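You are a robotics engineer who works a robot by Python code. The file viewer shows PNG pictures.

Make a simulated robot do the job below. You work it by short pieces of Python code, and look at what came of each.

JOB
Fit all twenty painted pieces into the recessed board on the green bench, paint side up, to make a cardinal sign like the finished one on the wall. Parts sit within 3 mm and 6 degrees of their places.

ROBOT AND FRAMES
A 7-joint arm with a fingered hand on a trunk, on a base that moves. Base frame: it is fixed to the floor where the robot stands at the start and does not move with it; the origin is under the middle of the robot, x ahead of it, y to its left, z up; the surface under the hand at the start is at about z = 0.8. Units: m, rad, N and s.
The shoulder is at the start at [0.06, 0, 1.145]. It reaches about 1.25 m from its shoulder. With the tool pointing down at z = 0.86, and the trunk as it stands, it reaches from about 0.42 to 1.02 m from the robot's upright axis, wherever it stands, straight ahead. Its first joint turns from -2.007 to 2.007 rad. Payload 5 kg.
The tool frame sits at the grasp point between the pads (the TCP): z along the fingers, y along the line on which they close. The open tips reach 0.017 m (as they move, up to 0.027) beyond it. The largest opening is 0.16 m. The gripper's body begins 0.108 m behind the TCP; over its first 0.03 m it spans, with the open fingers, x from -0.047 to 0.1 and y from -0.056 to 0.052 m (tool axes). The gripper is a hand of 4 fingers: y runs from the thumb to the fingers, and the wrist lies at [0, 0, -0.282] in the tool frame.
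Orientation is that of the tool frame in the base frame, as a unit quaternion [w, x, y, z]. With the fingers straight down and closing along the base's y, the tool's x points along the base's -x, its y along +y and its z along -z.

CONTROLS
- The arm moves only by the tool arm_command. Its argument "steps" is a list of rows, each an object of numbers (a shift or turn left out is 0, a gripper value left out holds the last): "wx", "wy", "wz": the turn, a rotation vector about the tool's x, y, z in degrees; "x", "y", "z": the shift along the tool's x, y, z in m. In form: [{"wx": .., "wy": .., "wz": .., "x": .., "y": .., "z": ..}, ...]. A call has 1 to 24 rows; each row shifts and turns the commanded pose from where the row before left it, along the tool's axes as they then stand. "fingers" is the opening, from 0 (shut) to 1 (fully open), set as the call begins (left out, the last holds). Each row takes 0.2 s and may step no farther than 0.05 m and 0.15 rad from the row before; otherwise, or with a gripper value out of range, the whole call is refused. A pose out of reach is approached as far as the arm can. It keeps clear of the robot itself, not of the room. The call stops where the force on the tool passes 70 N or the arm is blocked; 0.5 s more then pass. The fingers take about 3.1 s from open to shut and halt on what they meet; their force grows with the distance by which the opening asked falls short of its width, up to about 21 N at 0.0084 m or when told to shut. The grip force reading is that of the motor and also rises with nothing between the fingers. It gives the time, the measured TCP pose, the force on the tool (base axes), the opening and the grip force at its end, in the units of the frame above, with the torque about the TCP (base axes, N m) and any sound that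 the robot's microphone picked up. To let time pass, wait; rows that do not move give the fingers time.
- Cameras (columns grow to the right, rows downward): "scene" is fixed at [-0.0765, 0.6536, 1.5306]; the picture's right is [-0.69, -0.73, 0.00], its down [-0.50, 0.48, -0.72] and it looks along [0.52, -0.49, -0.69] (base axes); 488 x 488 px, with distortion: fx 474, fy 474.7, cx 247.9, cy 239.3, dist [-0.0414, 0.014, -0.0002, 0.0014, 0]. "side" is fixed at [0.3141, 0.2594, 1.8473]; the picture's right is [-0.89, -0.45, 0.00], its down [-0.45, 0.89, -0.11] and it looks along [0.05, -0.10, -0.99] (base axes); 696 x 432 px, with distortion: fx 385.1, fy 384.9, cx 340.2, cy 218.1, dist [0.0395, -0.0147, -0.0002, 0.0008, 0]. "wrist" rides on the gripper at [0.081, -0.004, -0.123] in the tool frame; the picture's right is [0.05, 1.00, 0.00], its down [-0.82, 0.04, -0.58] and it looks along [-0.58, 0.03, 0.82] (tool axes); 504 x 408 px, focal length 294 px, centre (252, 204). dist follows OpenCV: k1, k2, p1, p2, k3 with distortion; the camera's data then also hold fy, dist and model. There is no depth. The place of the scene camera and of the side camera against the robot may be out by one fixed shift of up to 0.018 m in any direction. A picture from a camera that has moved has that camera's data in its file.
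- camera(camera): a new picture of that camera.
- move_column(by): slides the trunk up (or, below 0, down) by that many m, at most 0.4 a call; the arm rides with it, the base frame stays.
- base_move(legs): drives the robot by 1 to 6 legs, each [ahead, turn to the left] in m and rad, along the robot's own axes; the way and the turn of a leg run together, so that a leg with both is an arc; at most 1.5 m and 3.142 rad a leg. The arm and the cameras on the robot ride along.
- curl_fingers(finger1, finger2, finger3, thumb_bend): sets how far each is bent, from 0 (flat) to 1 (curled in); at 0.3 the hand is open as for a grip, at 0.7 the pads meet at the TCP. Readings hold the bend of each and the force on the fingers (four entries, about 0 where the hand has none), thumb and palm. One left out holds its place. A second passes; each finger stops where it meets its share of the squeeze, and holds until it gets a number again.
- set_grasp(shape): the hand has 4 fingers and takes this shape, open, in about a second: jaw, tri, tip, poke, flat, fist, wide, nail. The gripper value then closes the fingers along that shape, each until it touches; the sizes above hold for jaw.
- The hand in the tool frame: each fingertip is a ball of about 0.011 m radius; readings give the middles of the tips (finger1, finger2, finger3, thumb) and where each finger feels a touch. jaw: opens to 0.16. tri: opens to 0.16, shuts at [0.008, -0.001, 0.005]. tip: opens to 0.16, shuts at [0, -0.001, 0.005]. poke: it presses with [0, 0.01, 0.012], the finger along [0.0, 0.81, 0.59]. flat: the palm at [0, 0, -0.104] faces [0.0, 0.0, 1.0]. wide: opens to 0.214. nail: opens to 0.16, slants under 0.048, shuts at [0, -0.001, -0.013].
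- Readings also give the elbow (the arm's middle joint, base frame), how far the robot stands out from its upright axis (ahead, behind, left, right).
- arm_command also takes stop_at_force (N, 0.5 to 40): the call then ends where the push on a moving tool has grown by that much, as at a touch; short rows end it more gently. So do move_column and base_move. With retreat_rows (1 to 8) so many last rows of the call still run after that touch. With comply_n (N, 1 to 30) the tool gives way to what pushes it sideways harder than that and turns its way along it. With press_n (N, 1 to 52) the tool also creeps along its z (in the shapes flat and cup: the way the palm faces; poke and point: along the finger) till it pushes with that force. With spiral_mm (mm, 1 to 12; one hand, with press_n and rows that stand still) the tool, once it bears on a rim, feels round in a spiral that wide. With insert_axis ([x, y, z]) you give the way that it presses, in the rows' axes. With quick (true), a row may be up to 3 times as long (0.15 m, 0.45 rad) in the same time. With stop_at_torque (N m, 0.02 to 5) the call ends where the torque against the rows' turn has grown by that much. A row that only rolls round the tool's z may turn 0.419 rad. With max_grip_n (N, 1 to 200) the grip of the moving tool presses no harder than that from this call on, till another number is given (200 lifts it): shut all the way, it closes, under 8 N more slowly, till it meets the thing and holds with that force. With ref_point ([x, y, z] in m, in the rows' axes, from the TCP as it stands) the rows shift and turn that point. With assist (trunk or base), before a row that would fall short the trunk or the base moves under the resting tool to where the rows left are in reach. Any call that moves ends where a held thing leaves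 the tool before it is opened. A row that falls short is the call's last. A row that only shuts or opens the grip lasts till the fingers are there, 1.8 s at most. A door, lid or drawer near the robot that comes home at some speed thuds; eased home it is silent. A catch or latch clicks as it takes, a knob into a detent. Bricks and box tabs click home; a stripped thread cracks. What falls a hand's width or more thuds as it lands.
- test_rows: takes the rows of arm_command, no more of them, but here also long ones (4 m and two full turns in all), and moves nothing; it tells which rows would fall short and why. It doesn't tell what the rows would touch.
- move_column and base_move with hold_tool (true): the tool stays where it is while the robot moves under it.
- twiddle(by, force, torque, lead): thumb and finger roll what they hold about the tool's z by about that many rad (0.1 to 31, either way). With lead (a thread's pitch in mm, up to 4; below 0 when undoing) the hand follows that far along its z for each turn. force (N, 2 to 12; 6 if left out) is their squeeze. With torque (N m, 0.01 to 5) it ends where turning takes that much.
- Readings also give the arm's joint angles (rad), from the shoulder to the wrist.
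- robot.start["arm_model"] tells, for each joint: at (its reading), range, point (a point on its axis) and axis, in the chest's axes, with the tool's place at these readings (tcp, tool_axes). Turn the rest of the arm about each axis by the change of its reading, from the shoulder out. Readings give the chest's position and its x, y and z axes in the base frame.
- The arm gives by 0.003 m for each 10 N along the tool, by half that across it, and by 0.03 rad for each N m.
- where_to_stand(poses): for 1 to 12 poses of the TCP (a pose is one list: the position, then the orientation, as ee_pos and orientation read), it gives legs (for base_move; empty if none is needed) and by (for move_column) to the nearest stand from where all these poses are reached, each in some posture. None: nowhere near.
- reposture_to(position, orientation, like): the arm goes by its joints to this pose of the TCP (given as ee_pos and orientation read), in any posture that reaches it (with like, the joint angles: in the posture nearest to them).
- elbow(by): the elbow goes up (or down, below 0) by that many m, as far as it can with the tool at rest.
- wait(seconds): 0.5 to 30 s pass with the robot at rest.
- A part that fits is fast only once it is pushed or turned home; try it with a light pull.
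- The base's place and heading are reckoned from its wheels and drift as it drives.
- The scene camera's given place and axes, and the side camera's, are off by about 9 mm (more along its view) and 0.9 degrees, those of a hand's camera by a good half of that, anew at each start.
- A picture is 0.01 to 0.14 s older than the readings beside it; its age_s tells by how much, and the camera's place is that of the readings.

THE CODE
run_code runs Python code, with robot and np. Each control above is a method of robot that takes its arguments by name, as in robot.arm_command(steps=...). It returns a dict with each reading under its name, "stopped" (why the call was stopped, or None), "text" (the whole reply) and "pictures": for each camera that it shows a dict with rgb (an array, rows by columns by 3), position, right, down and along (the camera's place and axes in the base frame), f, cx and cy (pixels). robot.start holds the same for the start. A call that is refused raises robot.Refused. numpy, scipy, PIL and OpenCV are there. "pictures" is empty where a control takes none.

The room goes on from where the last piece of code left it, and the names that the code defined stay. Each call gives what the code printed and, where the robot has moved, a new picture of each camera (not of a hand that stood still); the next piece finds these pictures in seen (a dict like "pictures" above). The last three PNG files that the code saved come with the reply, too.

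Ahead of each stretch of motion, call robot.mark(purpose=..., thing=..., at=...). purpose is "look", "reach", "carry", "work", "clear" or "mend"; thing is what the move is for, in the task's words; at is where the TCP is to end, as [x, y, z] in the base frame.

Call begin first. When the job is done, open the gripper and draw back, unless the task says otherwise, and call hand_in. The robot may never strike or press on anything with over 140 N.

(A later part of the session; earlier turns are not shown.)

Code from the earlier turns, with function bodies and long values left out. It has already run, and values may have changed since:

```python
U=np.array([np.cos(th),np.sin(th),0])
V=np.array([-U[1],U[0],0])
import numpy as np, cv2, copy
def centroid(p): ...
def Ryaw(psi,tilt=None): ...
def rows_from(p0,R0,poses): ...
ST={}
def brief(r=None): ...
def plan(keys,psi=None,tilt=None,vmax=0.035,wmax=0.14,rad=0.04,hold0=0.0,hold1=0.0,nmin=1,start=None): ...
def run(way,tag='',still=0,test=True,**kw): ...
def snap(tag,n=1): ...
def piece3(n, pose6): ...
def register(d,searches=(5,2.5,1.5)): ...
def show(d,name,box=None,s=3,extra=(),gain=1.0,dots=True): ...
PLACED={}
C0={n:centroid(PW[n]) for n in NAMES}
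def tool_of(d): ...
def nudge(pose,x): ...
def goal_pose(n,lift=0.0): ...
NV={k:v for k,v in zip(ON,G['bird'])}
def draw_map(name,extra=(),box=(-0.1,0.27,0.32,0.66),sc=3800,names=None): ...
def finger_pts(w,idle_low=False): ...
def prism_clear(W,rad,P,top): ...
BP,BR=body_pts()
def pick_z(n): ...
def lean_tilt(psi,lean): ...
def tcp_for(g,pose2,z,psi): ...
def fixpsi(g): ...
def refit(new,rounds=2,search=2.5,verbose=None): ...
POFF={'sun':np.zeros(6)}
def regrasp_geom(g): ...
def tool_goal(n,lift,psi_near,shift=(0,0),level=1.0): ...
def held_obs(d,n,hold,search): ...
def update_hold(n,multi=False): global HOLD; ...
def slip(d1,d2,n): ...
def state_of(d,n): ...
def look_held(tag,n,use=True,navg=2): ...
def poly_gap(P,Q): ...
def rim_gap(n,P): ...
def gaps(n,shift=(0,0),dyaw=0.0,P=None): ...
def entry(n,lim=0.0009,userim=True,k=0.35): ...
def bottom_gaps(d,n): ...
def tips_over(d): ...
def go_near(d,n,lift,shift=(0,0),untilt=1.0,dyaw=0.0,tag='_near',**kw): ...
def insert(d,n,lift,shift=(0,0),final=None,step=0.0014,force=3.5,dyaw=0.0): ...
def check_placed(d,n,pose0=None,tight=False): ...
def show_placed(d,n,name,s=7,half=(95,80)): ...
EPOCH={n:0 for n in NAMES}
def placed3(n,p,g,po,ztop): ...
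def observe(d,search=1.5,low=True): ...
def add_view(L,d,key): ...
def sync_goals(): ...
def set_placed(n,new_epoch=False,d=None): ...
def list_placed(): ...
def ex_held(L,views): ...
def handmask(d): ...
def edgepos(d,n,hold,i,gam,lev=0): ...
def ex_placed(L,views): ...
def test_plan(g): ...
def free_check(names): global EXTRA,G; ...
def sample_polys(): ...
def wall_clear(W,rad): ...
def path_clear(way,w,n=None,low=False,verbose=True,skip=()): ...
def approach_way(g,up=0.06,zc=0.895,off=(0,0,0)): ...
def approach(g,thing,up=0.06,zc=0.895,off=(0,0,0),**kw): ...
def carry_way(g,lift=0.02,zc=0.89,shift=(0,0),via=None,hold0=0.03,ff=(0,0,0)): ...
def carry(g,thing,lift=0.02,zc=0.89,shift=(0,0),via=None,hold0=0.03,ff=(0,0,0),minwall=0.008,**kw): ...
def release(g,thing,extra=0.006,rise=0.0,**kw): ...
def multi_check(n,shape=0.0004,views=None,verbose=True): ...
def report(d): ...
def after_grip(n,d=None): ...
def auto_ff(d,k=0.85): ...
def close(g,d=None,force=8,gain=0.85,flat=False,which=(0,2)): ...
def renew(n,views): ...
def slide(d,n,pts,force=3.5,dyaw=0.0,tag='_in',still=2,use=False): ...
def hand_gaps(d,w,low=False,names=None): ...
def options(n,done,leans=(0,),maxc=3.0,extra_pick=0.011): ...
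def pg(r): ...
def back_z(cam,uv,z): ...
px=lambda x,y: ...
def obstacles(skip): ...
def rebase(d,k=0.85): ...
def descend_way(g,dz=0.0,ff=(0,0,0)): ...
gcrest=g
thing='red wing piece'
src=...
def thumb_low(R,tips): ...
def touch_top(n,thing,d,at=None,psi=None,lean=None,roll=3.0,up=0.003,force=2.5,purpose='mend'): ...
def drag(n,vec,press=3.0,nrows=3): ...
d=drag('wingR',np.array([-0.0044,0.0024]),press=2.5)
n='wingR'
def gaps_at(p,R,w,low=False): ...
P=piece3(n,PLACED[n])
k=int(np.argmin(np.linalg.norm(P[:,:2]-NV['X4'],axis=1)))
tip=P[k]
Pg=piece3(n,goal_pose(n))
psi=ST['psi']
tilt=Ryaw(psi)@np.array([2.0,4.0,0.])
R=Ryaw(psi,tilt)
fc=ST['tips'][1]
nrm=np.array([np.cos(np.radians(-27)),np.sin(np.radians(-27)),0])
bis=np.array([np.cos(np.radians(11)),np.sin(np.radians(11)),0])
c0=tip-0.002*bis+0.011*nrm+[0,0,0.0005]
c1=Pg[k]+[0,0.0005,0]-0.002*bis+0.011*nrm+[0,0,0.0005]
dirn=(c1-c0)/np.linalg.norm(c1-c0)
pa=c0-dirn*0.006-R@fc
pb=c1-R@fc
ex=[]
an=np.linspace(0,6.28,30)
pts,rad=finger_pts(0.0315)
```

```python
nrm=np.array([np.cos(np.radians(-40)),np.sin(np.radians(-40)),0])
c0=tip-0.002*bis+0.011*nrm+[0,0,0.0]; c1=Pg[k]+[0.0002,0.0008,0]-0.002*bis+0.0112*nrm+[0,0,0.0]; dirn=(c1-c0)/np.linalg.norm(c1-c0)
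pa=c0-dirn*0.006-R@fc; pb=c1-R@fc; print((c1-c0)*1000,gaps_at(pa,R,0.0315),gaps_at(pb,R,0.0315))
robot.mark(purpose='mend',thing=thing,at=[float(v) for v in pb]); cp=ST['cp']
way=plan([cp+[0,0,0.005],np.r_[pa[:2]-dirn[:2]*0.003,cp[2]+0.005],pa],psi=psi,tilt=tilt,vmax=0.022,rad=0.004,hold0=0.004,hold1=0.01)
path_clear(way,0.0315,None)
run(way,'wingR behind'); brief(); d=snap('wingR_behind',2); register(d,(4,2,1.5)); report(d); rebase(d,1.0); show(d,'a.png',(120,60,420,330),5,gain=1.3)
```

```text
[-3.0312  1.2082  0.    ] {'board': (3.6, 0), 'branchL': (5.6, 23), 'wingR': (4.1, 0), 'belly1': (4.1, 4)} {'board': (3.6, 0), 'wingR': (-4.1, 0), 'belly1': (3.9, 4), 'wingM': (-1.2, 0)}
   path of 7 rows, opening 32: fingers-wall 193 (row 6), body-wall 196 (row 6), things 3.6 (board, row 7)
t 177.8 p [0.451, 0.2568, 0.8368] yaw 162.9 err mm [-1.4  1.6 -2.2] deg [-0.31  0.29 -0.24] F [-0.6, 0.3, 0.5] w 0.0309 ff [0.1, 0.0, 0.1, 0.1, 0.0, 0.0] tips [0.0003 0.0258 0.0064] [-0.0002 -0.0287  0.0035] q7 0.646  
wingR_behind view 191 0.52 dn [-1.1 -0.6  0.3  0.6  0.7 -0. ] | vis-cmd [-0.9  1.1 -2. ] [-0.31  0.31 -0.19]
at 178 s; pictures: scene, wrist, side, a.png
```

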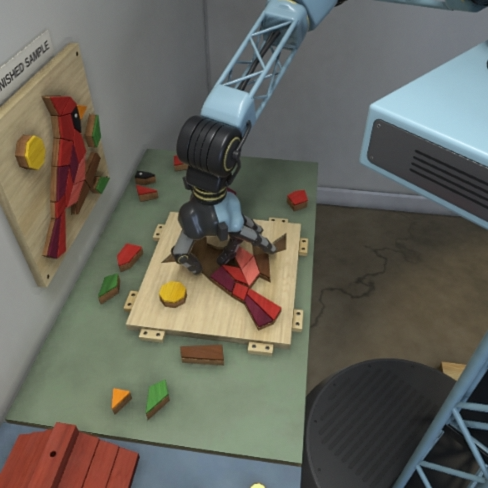

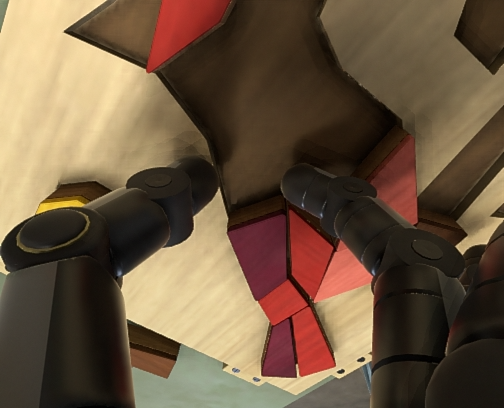

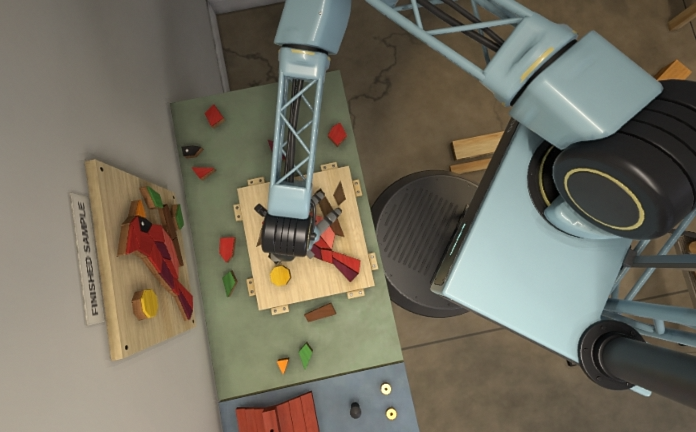

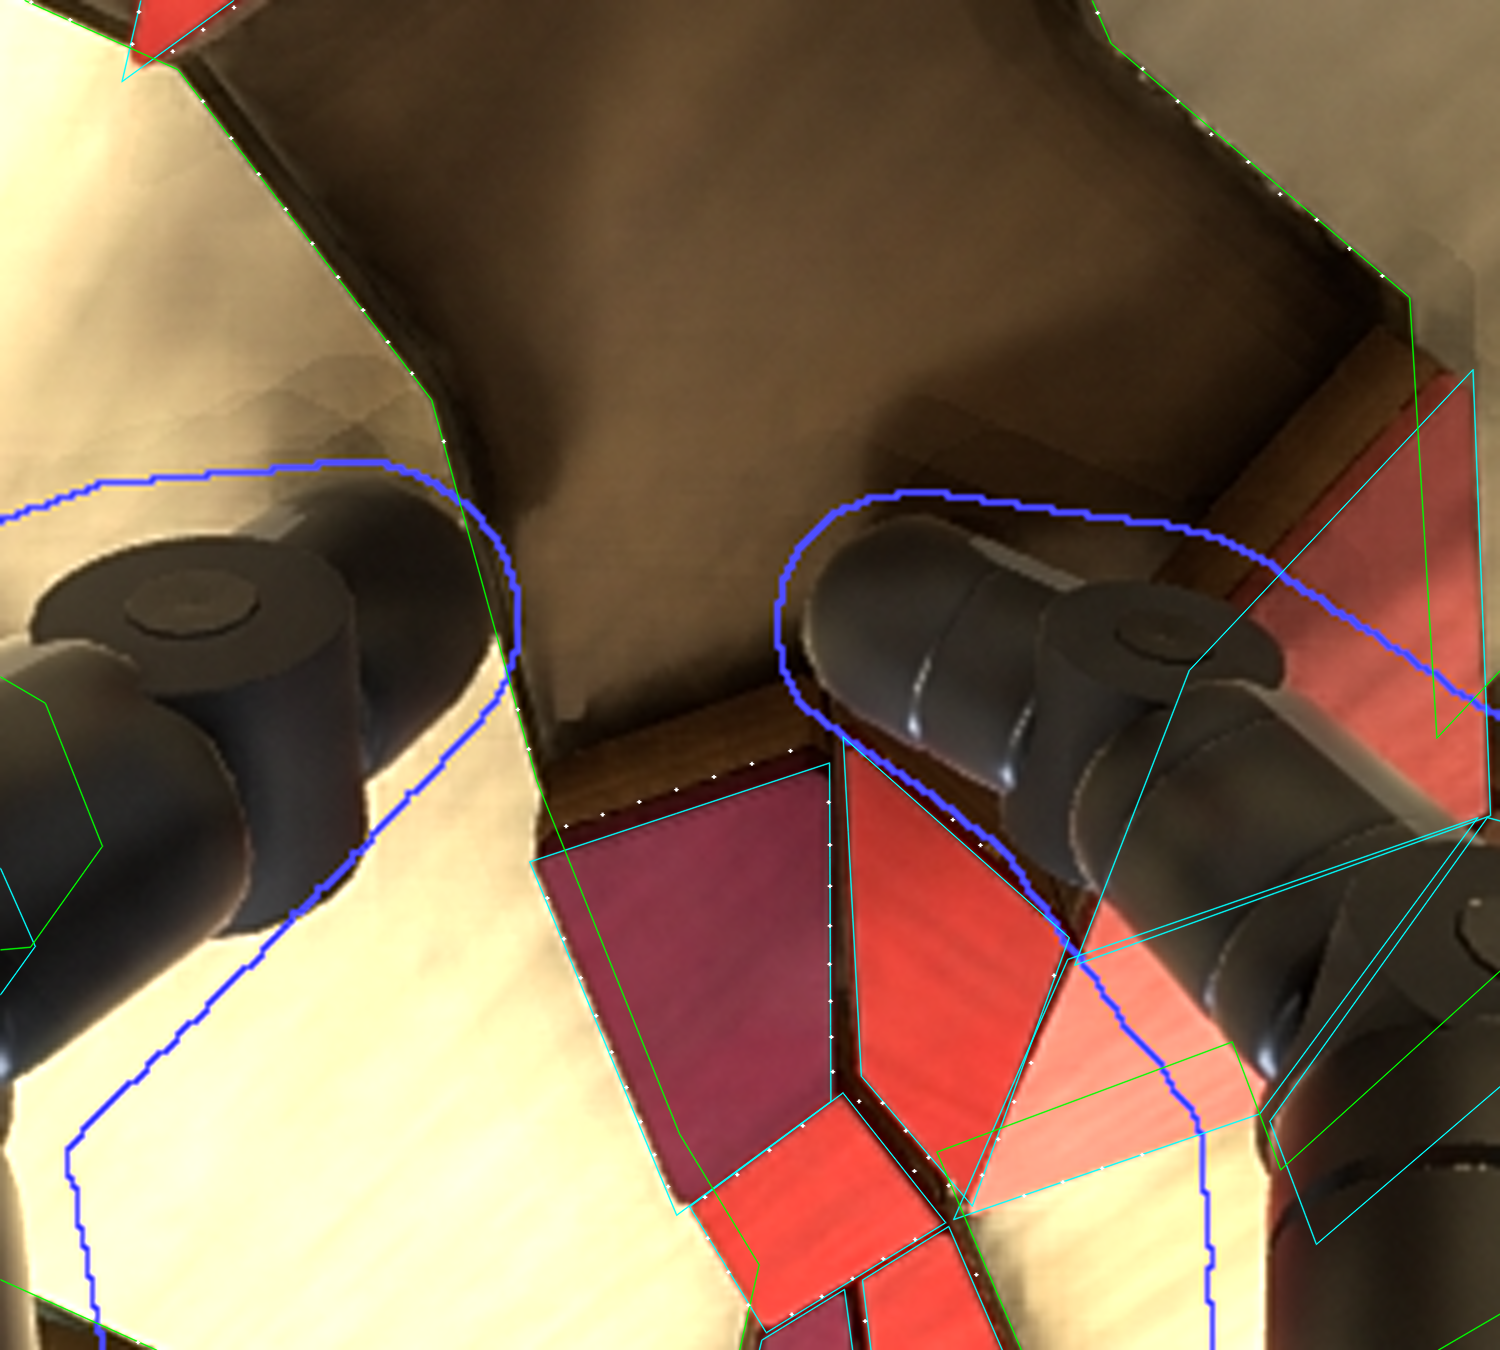

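```python
def push_to(n,target,psi,tilt,steps=4,force=2.5,others=()):
    cp=ST['cp']; way=[(cp+(target-cp)*np.r_[(j+1)/steps,(j+1)/steps,1],psi,tilt) for j in range(steps)]
    r=run(way,n+' push',stop_at_force=force); brief()
    for m in (n,)+tuple(others): EPOCH[m]+=1
    d=snap(n+'_push',3); register(d,(4,2,1.5)); report(d); rebase(d,1.0)
    for m in (n,)+tuple(others): print(m); check_placed(d,m); set_placed(m,d=d)
    return d
d=push_to(n,pb-dirn*0.001,psi,tilt,others=('wingM','belly2')); show(d,'a.png',(180,120,380,330),7,gain=1.2)
```

```text
t 179.0 p [0.4462, 0.2575, 0.8407] yaw 162.9 err mm [ 1.5 -0.8  1.7] deg [ 0.19 -0.25 -0.22] F [0.3, -0.3, -0.8] w 0.0309 ff [0.1, 0.0, 0.0, 0.0, 0.0, 0.0] tips [0.0003 0.0258 0.0064] [-0.0002 -0.0287  0.0035] q7 0.667  
wingR_push view 194 0.57 dn [-0.5 -0.9  0.6 -0.8  1.5  0.9] | vis-cmd [ 1.2 -0.   1.1] [ 0.08 -0.08 -0.19]
wingR
   free fit: n 14 med 0.32 off [ 0.57 -1.34] yaw 3.31 tilt [-1.   0.7] height -1.1 sig [0.6 0.1 0.7] [1.3 0.7 0.2]
   flat fit: n 10 med 0.71 off [ 1.75 -0.99] yaw 3.46 sig [0.14 0.07]
   gaps {'rim': 2.53, 'rump': 2.57, 'belly2': -1.22, 'belly1': 2.48, 'wingM': -0.19}
wingM
   free fit: n 27 med 0.27 off [-0.34 -0.08] yaw 0.52 tilt [-1.5  1.3] height 0.2 sig [0.3 0.1 0.4] [0.7 0.3 0.1]
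   flat fit: n 27 med 0.73 off [0.21 0.42] yaw 0.28 sig [0.07 0.04]
   gaps {'rim': 0.18, 'rump': 1.8, 'wingR': 0.14}
belly2
   free fit: n 4 med 0.12 off [-0.15 -0.09] yaw -0.12 tilt [-0.1  0. ] height 0.2 sig [1.6 2.  1.4] [1.7 2.2 1.7]
   flat fit: n 4 med 0.12 off [-0.32 -0.09] yaw -0.24 sig [0.63 1.92]
   gaps {'rim': 0.44, 'branchL': 0.96, 'tailR': 2.46, 'rump': 1.58, 'belly1': 0.41, 'wingR': -0.65}
at 179 s; pictures: scene, wrist, side, a.png
```

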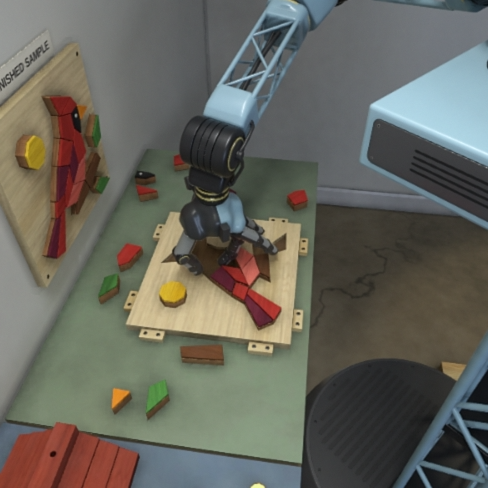

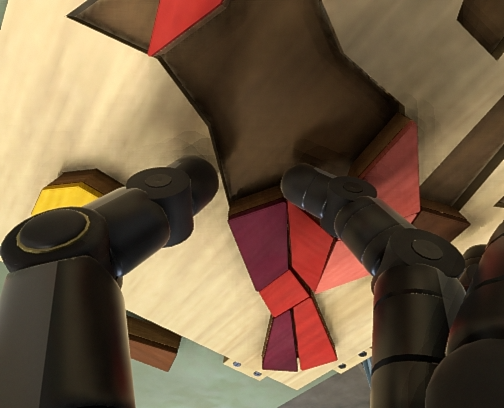

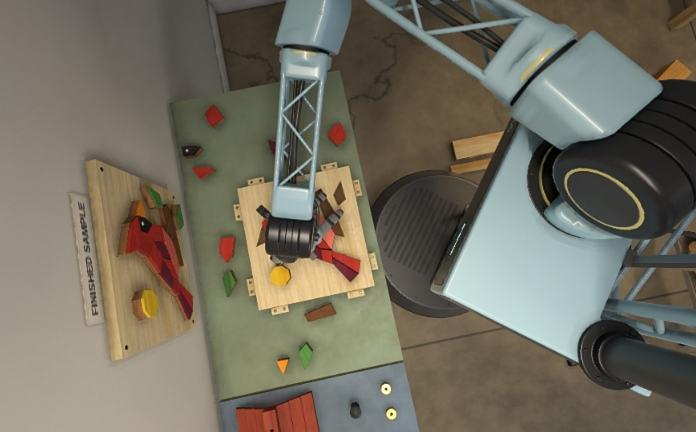

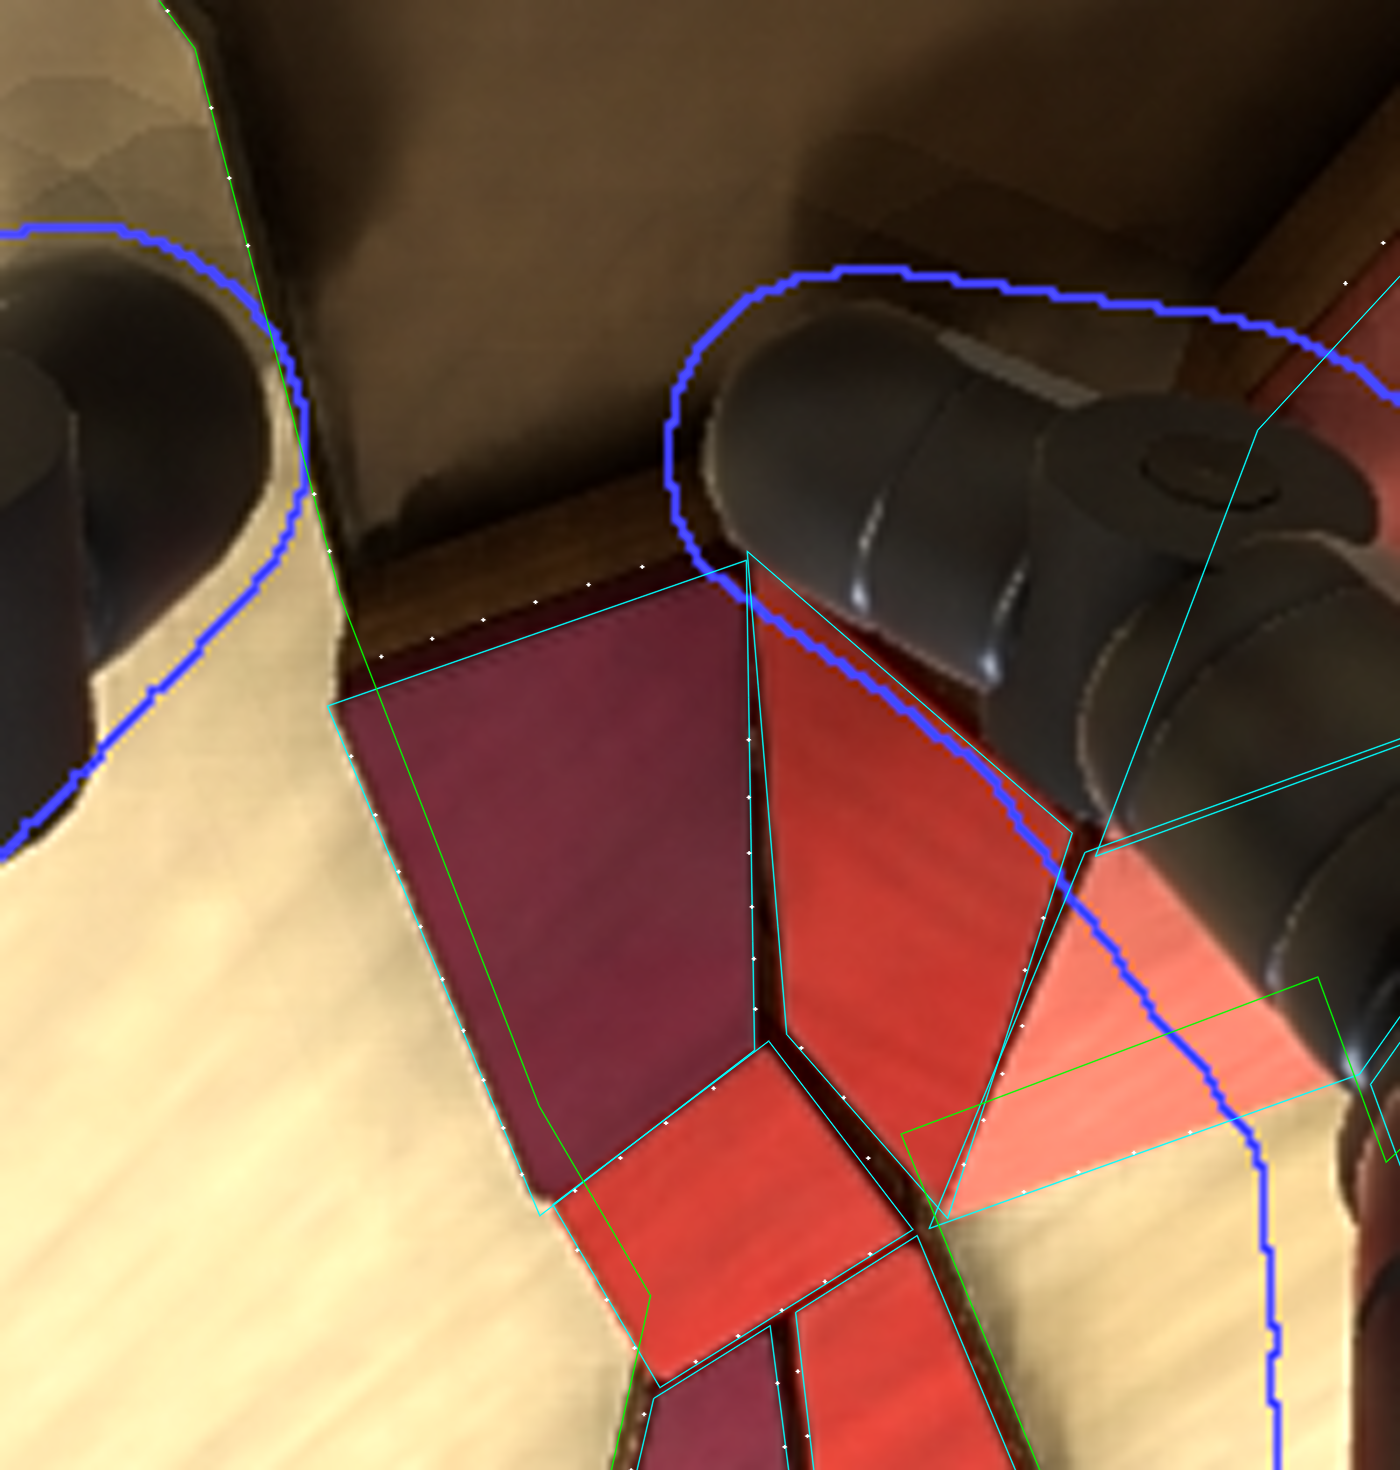

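```python
P=piece3(n,PLACED[n]); k6=int(np.argmin(np.linalg.norm(P[:,:2]-NV['X6'],axis=1)))
Pt=piece3(n,nudge(goal_pose(n),np.r_[0.0005,0.0005,0,0,0,np.radians(0.9)]))
def ball_at(P,s,dz):
    e=(P[k6]-P[k]); e/=np.linalg.norm(e); nn=np.array([-e[1],e[0],0]); return P[k]+e*s+nn*np.sqrt(0.011**2-dz**2)+[0,0,dz],nn
for s_ in (0.014,0.017,0.020):
  for dz_ in (0.001,0.003):
    a,nn=ball_at(P,s_,dz_); b,_=ball_at(Pt,s_,dz_); print(s_,dz_,np.round((b-a)*1000,1),np.round(nn,2),gaps_at(a+nn*0.001-R@fc,R,0.031),gaps_at(b-R@fc,R,0.031))
print(gaps_at(*tool_of(d),0.031), (tool_of(d)[0]+R@fc-P[k])*1000)
```

```text
0.014 0.001 [-1.8 -0.1  0. ] [ 0.55 -0.84  0.  ] {'board': (4.6, 0), 'wingR': (0.6, 0), 'belly1': (-1.6, 2), 'wingM': (4.1, 10)} {'board': (4.6, 0), 'wingR': (-1.3, 0), 'belly1': (-1.8, 2), 'wingM': (2.0, 10)}
0.014 0.003 [-1.8 -0.1  0. ] [ 0.55 -0.84  0.  ] {'wingR': (0.6, 0), 'belly1': (0.1, 2), 'wingM': (4.7, 10)} {'wingR': (-1.2, 0), 'belly1': (0.0, 2), 'wingM': (2.7, 10)}
0.017 0.001 [-1.9  0.   0. ] [ 0.55 -0.84  0.  ] {'board': (4.6, 0), 'wingR': (0.6, 0), 'belly1': (-3.0, 2), 'wingM': (1.5, 10)} {'board': (4.6, 0), 'wingR': (-1.4, 0), 'belly1': (-3.0, 2), 'wingM': (-0.6, 10)}
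0.017 0.003 [-1.9  0.   0. ] [ 0.55 -0.84  0.  ] {'wingR': (0.6, 0), 'belly1': (-1.0, 2), 'wingM': (2.2, 10)} {'wingR': (-1.4, 0), 'belly1': (-1.1, 2), 'wingM': (0.2, 10)}
0.02 0.001 [-2.   0.1  0. ] [ 0.55 -0.84  0.  ] {'board': (4.6, 0), 'wingR': (0.6, 0), 'belly1': (-3.7, 2), 'wingM': (-1.0, 10)} {'board': (4.6, 0), 'wingR': (-1.6, 0), 'belly1': (-3.7, 2), 'wingM': (-3.1, 10)}
0.02 0.003 [-1.9  0.1  0. ] [ 0.55 -0.84  0.  ] {'wingR': (0.6, 0), 'belly1': (-2.2, 1), 'wingM': (-0.2, 10)} {'wingR': (-1.5, 0), 'belly1': (-2.2, 1), 'wingM': (-2.0, 10)}
{'board': (4.7, 0), 'wingR': (0.0, 0), 'belly1': (5.1, 4), 'wingM': (0.3, 0)} [ 7.4259 -8.7006  1.091 ]
at 179 s; pictures: none, as the robot has not moved
```

```python
Pt=piece3(n,nudge(goal_pose(n),np.r_[0.0001,0.0003,0,0,0,np.radians(1.2)]))
a,nn=ball_at(P,0.012,0.0028); b,_=ball_at(Pt,0.012,0.0028); cp=ST['cp']; pa2=a+nn*0.0015-R@fc; pb2=b-R@fc; print(np.round((b-a)*1000,1),gaps_at(pa2,R,0.031),gaps_at(pb2,R,0.031))
robot.mark(purpose='mend',thing=thing,at=[float(v) for v in pb2])
run([(cp+(pa2-cp)*f+nn*0.001*(f<1),psi,tilt) for f in (0.4,1.0)],'wingR along'); brief(); d=snap('wingR_along',2); register(d,(4,2,1.5)); report(d); rebase(d,1.0)
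d=push_to(n,pb2,psi,tilt,steps=2,others=()); show(d,'a.png',(160,120,360,330),7,gain=1.2)
```

```text
[-2.1 -0.2  0. ] {'wingR': (1.1, 0), 'belly1': (0.8, 2), 'wingM': (6.0, 0)} {'wingR': (-1.3, 0), 'belly1': (0.7, 2), 'wingM': (4.0, 10)}
t 179.8 p [0.4358, 0.2498, 0.8414] yaw 163.4 err mm [ 0.7 -0.4 -0.4] deg [ 0.19 -0.14  0.25] F [-0.3, -0.1, 0.3] w 0.0309 ff [0.0, 0.0, 0.0, 0.1, 0.1, 0.0] tips [0.0003 0.0258 0.0064] [-0.0002 -0.0287  0.0035] q7 0.675  
wingR_along view 188 0.47 dn [-0.2 -0.1 -0.7  0.4  1.  -2.4] | vis-cmd [-0.3 -1.  -1. ] [ 0.14 -0.13  0.34]
t 180.6 p [0.4315, 0.2521, 0.8424] yaw 162.9 err mm [-0.7  0.8  0.6] deg [ 0.09 -0.12 -0.22] F [-0.3, -0.6, -0.3] w 0.0314 ff [0.0, 0.3, 0.0, 0.0, 0.0, 0.0] tips [0.0003 0.0258 0.0064] [-0.0002 -0.0287  0.0035] q7 0.691  
wingR_push view 173 0.45 dn [-0.1  0.3  0.5 -1.2  1.7 -1.4] | vis-cmd [-0.1 -0.   0.3] [ 0.1  -0.07 -0.2 ]
wingR
   free fit: n 17 med 0.35 off [-0.58  2.64] yaw -0.99 tilt [3.6 1. ] height -0.5 sig [0.8 0.1 0.9] [1.4 0.7 0.1]
   flat fit: n 11 med 0.15 off [-0.12  1.77] yaw -0.13 sig [0.12 0.07]
   gaps {'rim': 2.55, 'tailR': 3.34, 'rump': -0.95, 'belly2': 3.0, 'belly1': 3.78, 'wingM': -0.06}
at 181 s; pictures: scene, wrist, side, a.png
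```

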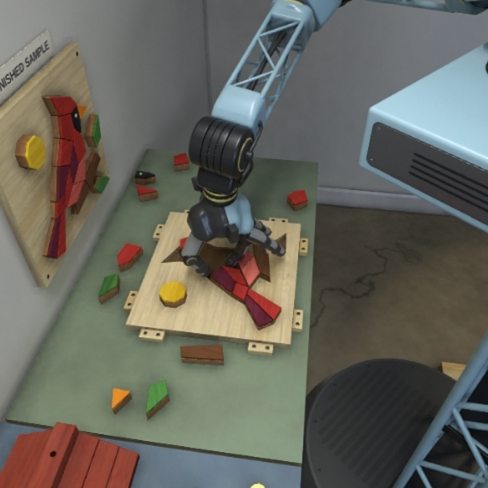

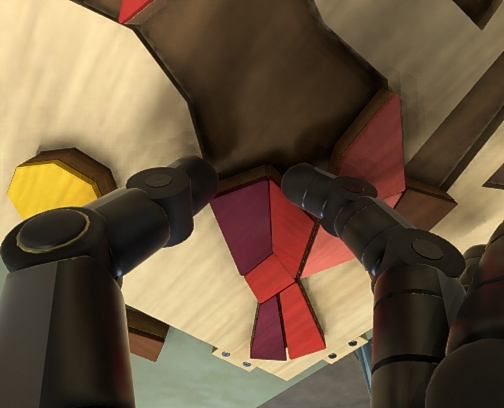

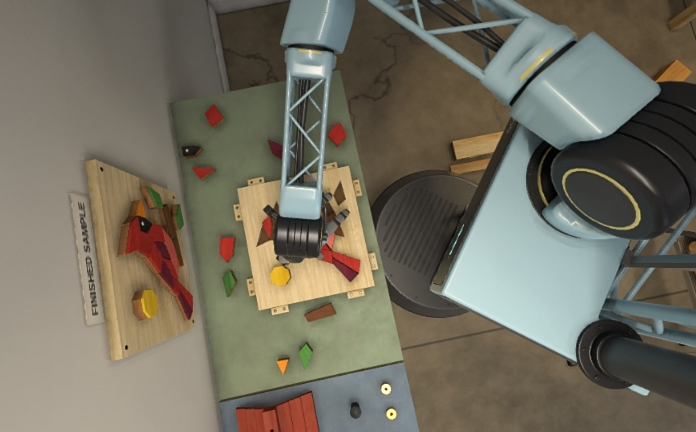

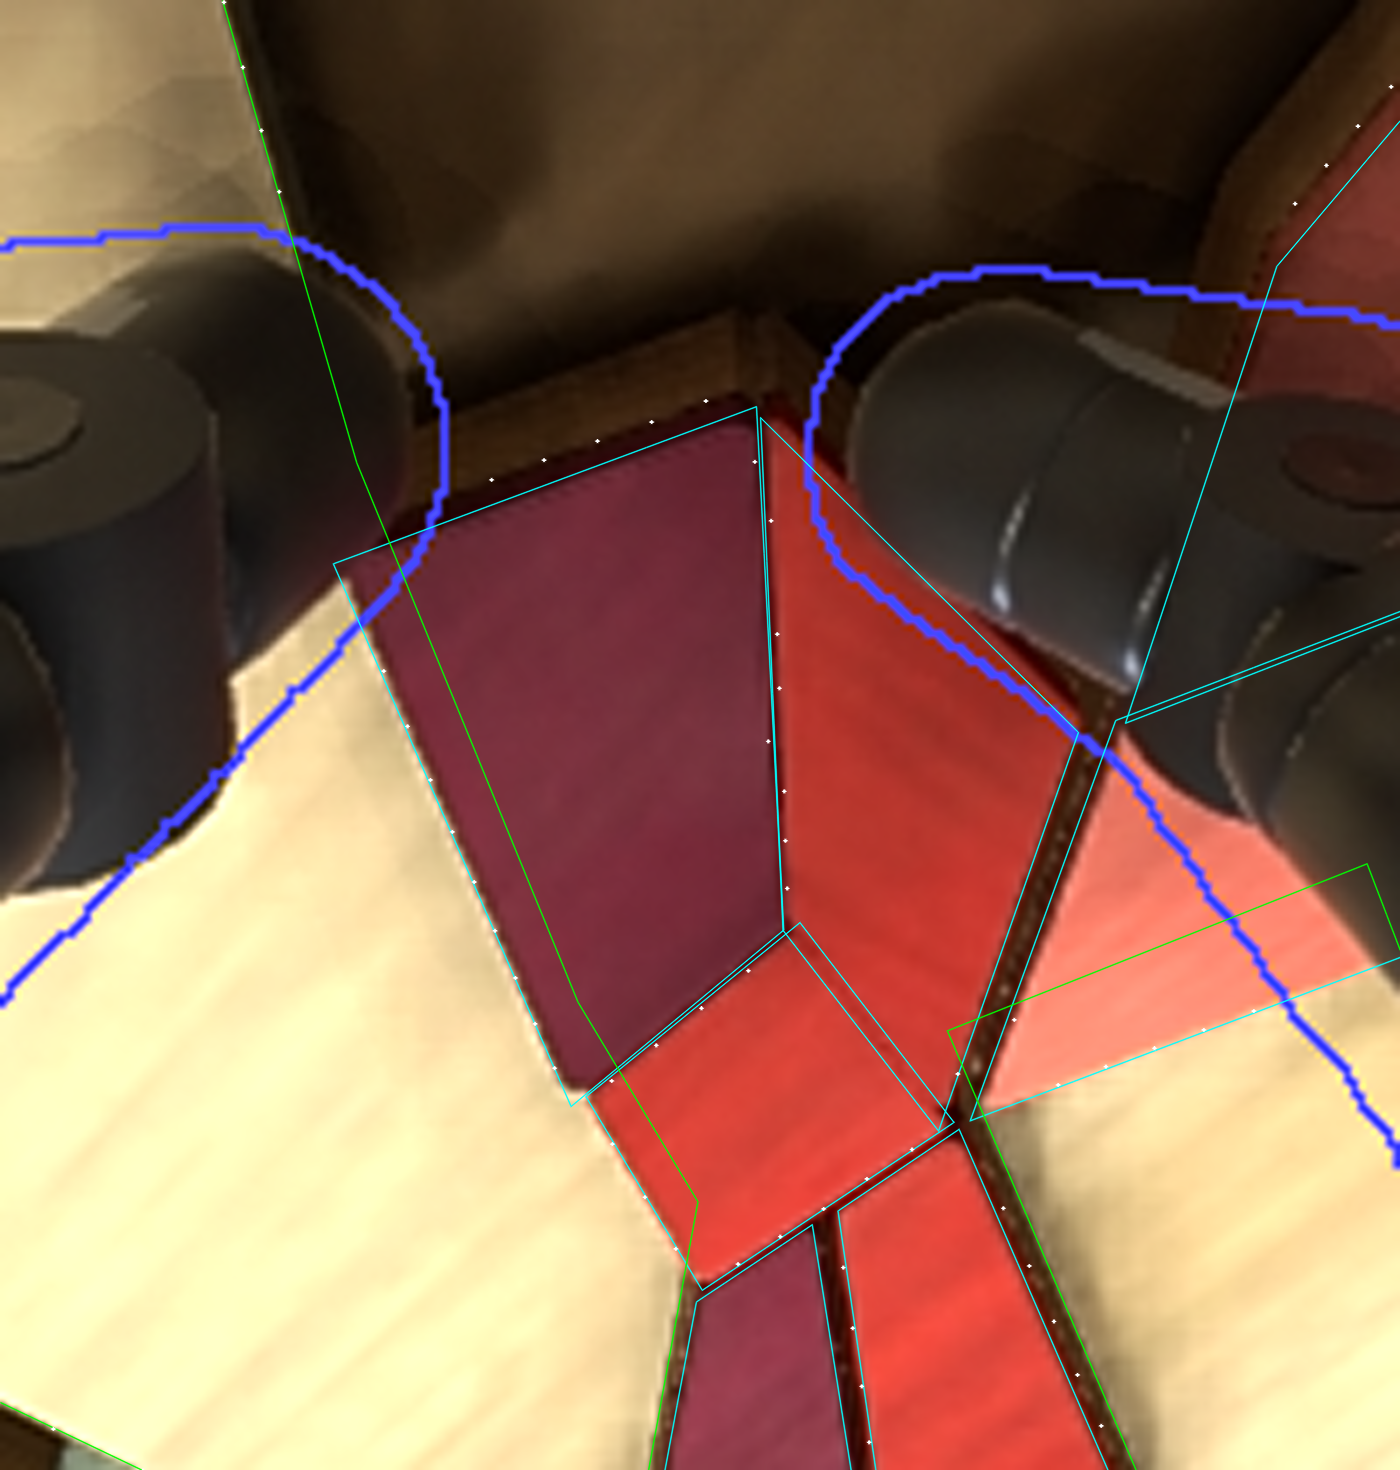

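```python
renew('rump',[d]); register(d,(2,1.5)); L=refit([d],rounds=2); list_placed()
src='''
def approach_way(g,up=0.06,zc=0.895,off=(0,0,0),via=(),hold1=0.0,wmax=0.146):
    n=g['n']; p=tcp_for(g,np.r_[C0[n],0],pick_z(n)+g.get('dz',0),g['psi0']); cp=ST['cp']
    back=-Ryaw(g['psi0'],lean_tilt(g['psi0'],g['lean']))[:,2]; pre=p+back*up+np.array(off)
    keys=([[cp[0],cp[1],max(zc,cp[2]+0.001)]] if cp[2]<zc-0.01 else [])+list(via)+[[pre[0],pre[1],max(zc,pre[2])+0.004],pre]
    return p,plan(keys,psi=g['psi0'],tilt=lean_tilt(g['psi0'],g['lean']),vmax=0.035,wmax=wmax,hold0=0.035 if cp[2]<zc-0.01 else 0,hold1=hold1,rad=0.03)
def approach(g,thing,fingers=None,minwall=0.010,**kw):
    n=g['n']; p,way=approach_way(g,**kw); o=path_clear(way,max(ST['tips'][1][1]-ST['tips'][3][1]-0.022,0.16*(fingers or 0)),n)
    if min(min(a[1],a[2]) for a in o)<minwall: raise RuntimeError('too near the wall')
    robot.mark(purpose='reach',thing=thing,at=[float(v) for v in p])
    r=run(way,n+' pre',**({} if fingers is None else dict(fingers=fingers))); brief()
    d=snap(n+'_pre',2); register(d,(6,3,1.5)); report(d); el=np.array(r['elbow']); print('   elbow',np.round([el@U,el@V,el[2]],3),r['joint angles']); return d
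def uvz(u,v,z): return u*U+v*V+[0,0,z]
'''
open('lib31.py','w').write(src); exec(src)
g=dict(gcrest,psi0=gcrest['psi0']-360,psi1=gcrest['psi1']-360); n=g['n']; thing='red crest piece'; test_plan(g)
p,way=approach_way(g,off=-0.008*V); path_clear(way,0.031,n); print(robot.test_rows(steps=rows_from(ST['cp'],ST['cR'],[(p_,Ryaw(a,t)) for p_,a,t in way]))['text'].split('\n')[0])
```

```text
free fit: n 7 med 0.14 off [-0.03 -0.31] yaw -0.24 tilt [-0.4 -0.3] height 0.1 sig [1.5 0.5 1.3] [1.8 1.4 0.9]
   flat fit: n 7 med 0.15 off [-0.11 -0.23] yaw -0.37 sig [0.12 0.11]
   gaps {'rim': 0.72, 'tailM': 0.92, 'tailR': 1.47, 'belly2': 1.9, 'wingM': 1.88, 'wingR': -0.63}
he [ 0.0005  0.0036  0.0035  0.0028  0.0038 -0.0012] [0.0001 0.0002 0.0002 0.0004 0.0005 0.0005]
zt [0.8009] zb [0.8173] dep [0.006] tp [0.0046] bias [0.1408]
wingR_push [ 0.   0.3  0.5 -1.2  1.3 -1.8] 196 0.34
gaps [0.0007] [0.0001] worst shape [(0.9, 'bird'), (0.9, 'cheek'), (0.9, 'tailM'), (1.1, 'wingR')]
   belly2 [-0.29 -0.09] -0.05 {'rim': 0.5, 'branchL': 1.1, 'tailR': 2.4, 'rump': 1.9, 'belly1': 0.4, 'wingR': 3.0}
   branchL [-0.71  0.34] 0.13 {'rim': 0.3, 'belly2': 1.1, 'belly1': 1.0}
   rump [-0.14 -0.27] -0.26 {'rim': 0.7, 'tailM': 0.8, 'tailR': 1.4, 'belly2': 1.9, 'wingM': 1.5, 'wingR': -0.6}
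   wingR [-0.11  1.69] -0.17 {'rim': 2.5, 'tailR': 3.3, 'rump': -0.6, 'belly2': 3.0, 'belly1': 3.6, 'wingM': -0.3}
   forehead [-0.31  0.34] -0.08 {'rim': 1.1}
   belly1 [-1.11 -0.29] -0.11 {'rim': 0.4, 'branchL': 1.0, 'belly2': 0.4, 'wingR': 3.6}
   tailR [-0.14 -0.39] -0.04 {'rim': 0.4, 'tailM': 2.5, 'rump': 1.4, 'belly2': 2.4, 'wingR': 3.3}
   wingM [-0.21  0.21] 0.27 {'rim': 0.4, 'rump': 1.5, 'wingR': -0.3}
   tailM [0.05 0.7 ] 0.03 {'rim': 0.1, 'tailR': 2.5, 'rump': 0.8}
   sun [-0.04  0.14] -0.1 {'rim': 0.6}
every row is in reach
   path of 18 rows, opening 31: fingers-wall 4 (row 18), body-wall 22 (row 18), things 24.8 (wingR, row 2)
every row is in reach
at 181 s; pictures: scene, wrist, side
```

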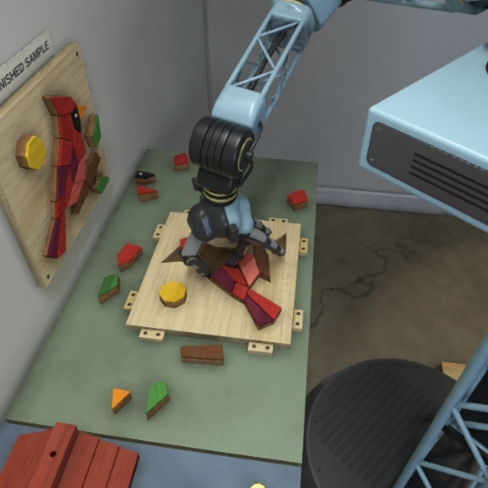

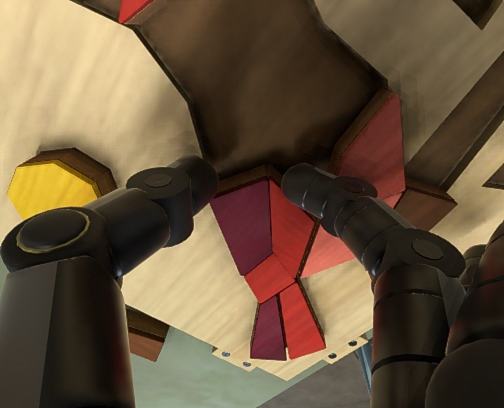

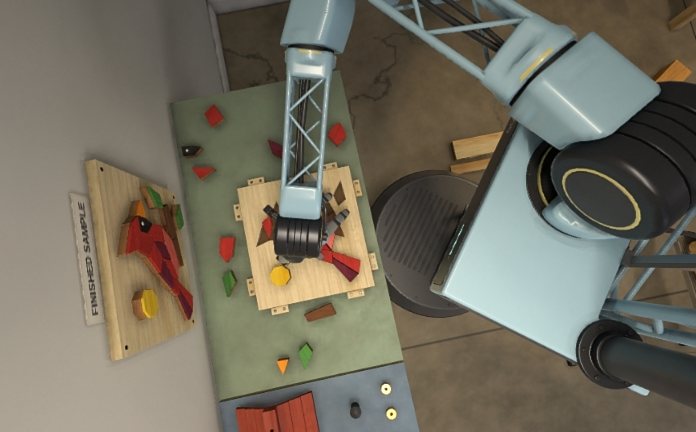

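```python
p=tcp_for(g,np.r_[C0[n],0],pick_z(n)+g['dz'],g['psi0']); R=Ryaw(g['psi0'],lean_tilt(g['psi0'],g['lean'])); pts,rad=finger_pts(g['w']+0.011); obs=obstacles(None)
for up_ in (0.06,0.05,0.04,0.03,0.02,0.015,0.01,0.005,0):
    row=[]
    for of in (0,0.004,0.008,0.014,0.022):
        q=p-R[:,2]*up_-of*V; W=pts@R.T+q; c=min((prism_clear(W,rad,Q,tp).min(),m) for m,Q,tp in obs)
        row.append('%3.0f/%3.0f/%3.0f %-5s'%(wall_clear(W,rad)*1000,wall_clear(BP@R.T+q,BR)*1000,c[0]*1000,c[1][:5]))
    print(up_,' | '.join(row))
```

```text
0.06  -3/ 18/ 48 crest |   1/ 20/ 49 crest |   4/ 22/ 49 crest |  10/ 26/ 50 crest |  17/ 32/ 52 crest
0.05  -2/ 10/ 39 crest |   1/ 13/ 39 crest |   5/ 15/ 40 crest |  10/ 20/ 41 crest |  18/ 26/ 43 crest
0.04   6/  4/ 29 crest |   7/  7/ 30 crest |   9/ 10/ 31 crest |  13/ 15/ 32 crest |  20/ 22/ 34 crest
0.03   8/  2/ 20 crest |  12/  5/ 21 crest |  16/  8/ 22 crest |  20/ 12/ 24 crest |  24/ 20/ 26 crest
0.02   9/  6/ 12 crest |  13/  8/ 13 crest |  17/ 10/ 14 crest |  23/ 14/ 16 crest |  30/ 20/ 19 crest
0.015   9/  9/  9 crest |  13/ 11/ 10 crest |  17/ 12/ 11 crest |  22/ 16/ 13 crest |  30/ 22/ 16 crest
0.01  11/ 10/  6 crest |  14/ 14/  7 crest |  18/ 16/  8 crest |  23/ 19/ 11 crest |  31/ 24/ 13 crest
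0.005  11/  9/  4 crest |  15/ 13/  5 crest |  19/ 17/  7 crest |  25/ 22/  9 crest |  32/ 26/ 12 crest
0  10/  8/  4 crest |  14/ 12/  5 crest |  18/ 16/  6 crest |  24/ 22/  9 crest |  32/ 29/ 11 crest
at 181 s; pictures: none, as the robot has not moved
```

```python
src='''
def axis_pt(g,p,h):
    back=-Ryaw(g['psi0'],lean_tilt(g['psi0'],g['lean']))[:,2]; hs,of=g.get('prof',((0,1),(0,0))); return p+back*h-V*np.interp(h,hs,of)
def descend(g,extra=0.012,dz=None,ff=(0,0,-0.0003),minwall=0.006):
    n=g['n']; regrasp_geom(g); dz=g.get('dz',0) if dz is None else dz; p=tcp_for(g,np.r_[C0[n],0],pick_z(n)+dz,g['psi0']); g['p']=p; q=p+np.array(ff)
    way=plan([axis_pt(g,q,h) for h in ((0.03,0.012,0.005) if 'prof' in g else (0.03,0.005))],psi=g['psi0'],tilt=lean_tilt(g['psi0'],g['lean']),vmax=0.018,hold1=0.02); way+=[(axis_pt(g,q,0.0012),)+way[-1][1:],(q,)+way[-1][1:]]
    o=path_clear(way,g['w']+extra,None)
    if min(min(a[1],a[2]) for a in o)<minwall: raise RuntimeError('too near the wall')
    r=run(way,n+' down',still=1,fingers=(g['w']+extra)/0.16); brief()
    d=snap(n+'_low',2); register(d,(4,2,1.5)); report(d); pv,R=tool_of(d); print('   off the wanted grasp (tool axes) mm',np.round(R.T@(pv-p)*1000,1)); return d
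def carry_way(g,lift=0.02,zc=0.89,shift=(0,0),via=None,hold0=0.03,ff=(0,0,0)):
    n=g['n']; p,psi,tilt=tool_goal(n,lift,g['psi1'],shift); cp=ST['cp']; p=p+np.array(ff)
    back=-ST['cR'][:,2]; H=(zc-cp[2])/back[2]; k0=[axis_pt(g,cp,h) for h in ((0.012,0.03,H) if 'prof' in g else (H,))]
    way=plan(k0+(via or [])+[[p[0],p[1],max(zc,p[2]+0.02)],p+[0,0,0.004]],psi=psi,tilt=tilt,vmax=0.035,wmax=0.146,hold0=hold0,hold1=0.015,rad=0.025)
    return p,[(axis_pt(g,cp,0.004),ST['psi'],ST['tilt'])]+way+[(p+[0,0,0.001],psi,tilt),(p,psi,tilt)]
'''
open('lib32.py','w').write(src); exec(src)
g['prof']=((0,0.005,0.012,0.03,0.06),(0,0.0015,0.006,0.015,0.021))
d=approach(g,thing,off=-0.021*V); L=refit([d],rounds=2,search=3); show(d,'a.png',extra=[(np.array([uvz(0.0,0.777,0.8009),uvz(0.5,0.777,0.8009)]),(255,255,0))])
```

```text
path of 18 rows, opening 32: fingers-wall 16 (row 18), body-wall 32 (row 18), things 24.8 (wingR, row 2)
t 184.7 p [0.7332, 0.1917, 0.8875] yaw 36.1 err mm [ 1.  -0.1  0.4] deg [-0.16 -0.    0.05] F [1.0, -0.5, 0.1] w 0.0314 ff [0.1, 0.1, 0.0, 0.0, 0.0, 0.1] tips [0.0003 0.0258 0.0064] [-0.0002 -0.0287  0.0035] q7 2.15  
crest_pre view 37 0.27 dn [ 1.2  0.6 -0.5  1.2 -0.1  0.8] | vis-cmd [-0.9  0.   1.1] [-0.23  0.15 -0.08]
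   elbow [0.49  0.211 1.247] [0.621, 1.836, 1.354, 1.749, 1.152, -1.241, 2.15]
he [ 0.0005  0.0036  0.0035  0.0029  0.0038 -0.0011] [0.0001 0.0002 0.0002 0.0004 0.0005 0.0005]
zt [0.8009] zb [0.8173] dep [0.0059] tp [0.0046] bias [0.1405]
crest_pre [ 0.7  0.4 -0.5  0.6  1.6  1.8] 54 0.56
gaps [0.0007] [0.0001] worst shape [(0.9, 'bird'), (0.9, 'cheek'), (0.9, 'tailM'), (1.2, 'wingR')]
at 185 s; pictures: scene, wrist, side, a.png
```

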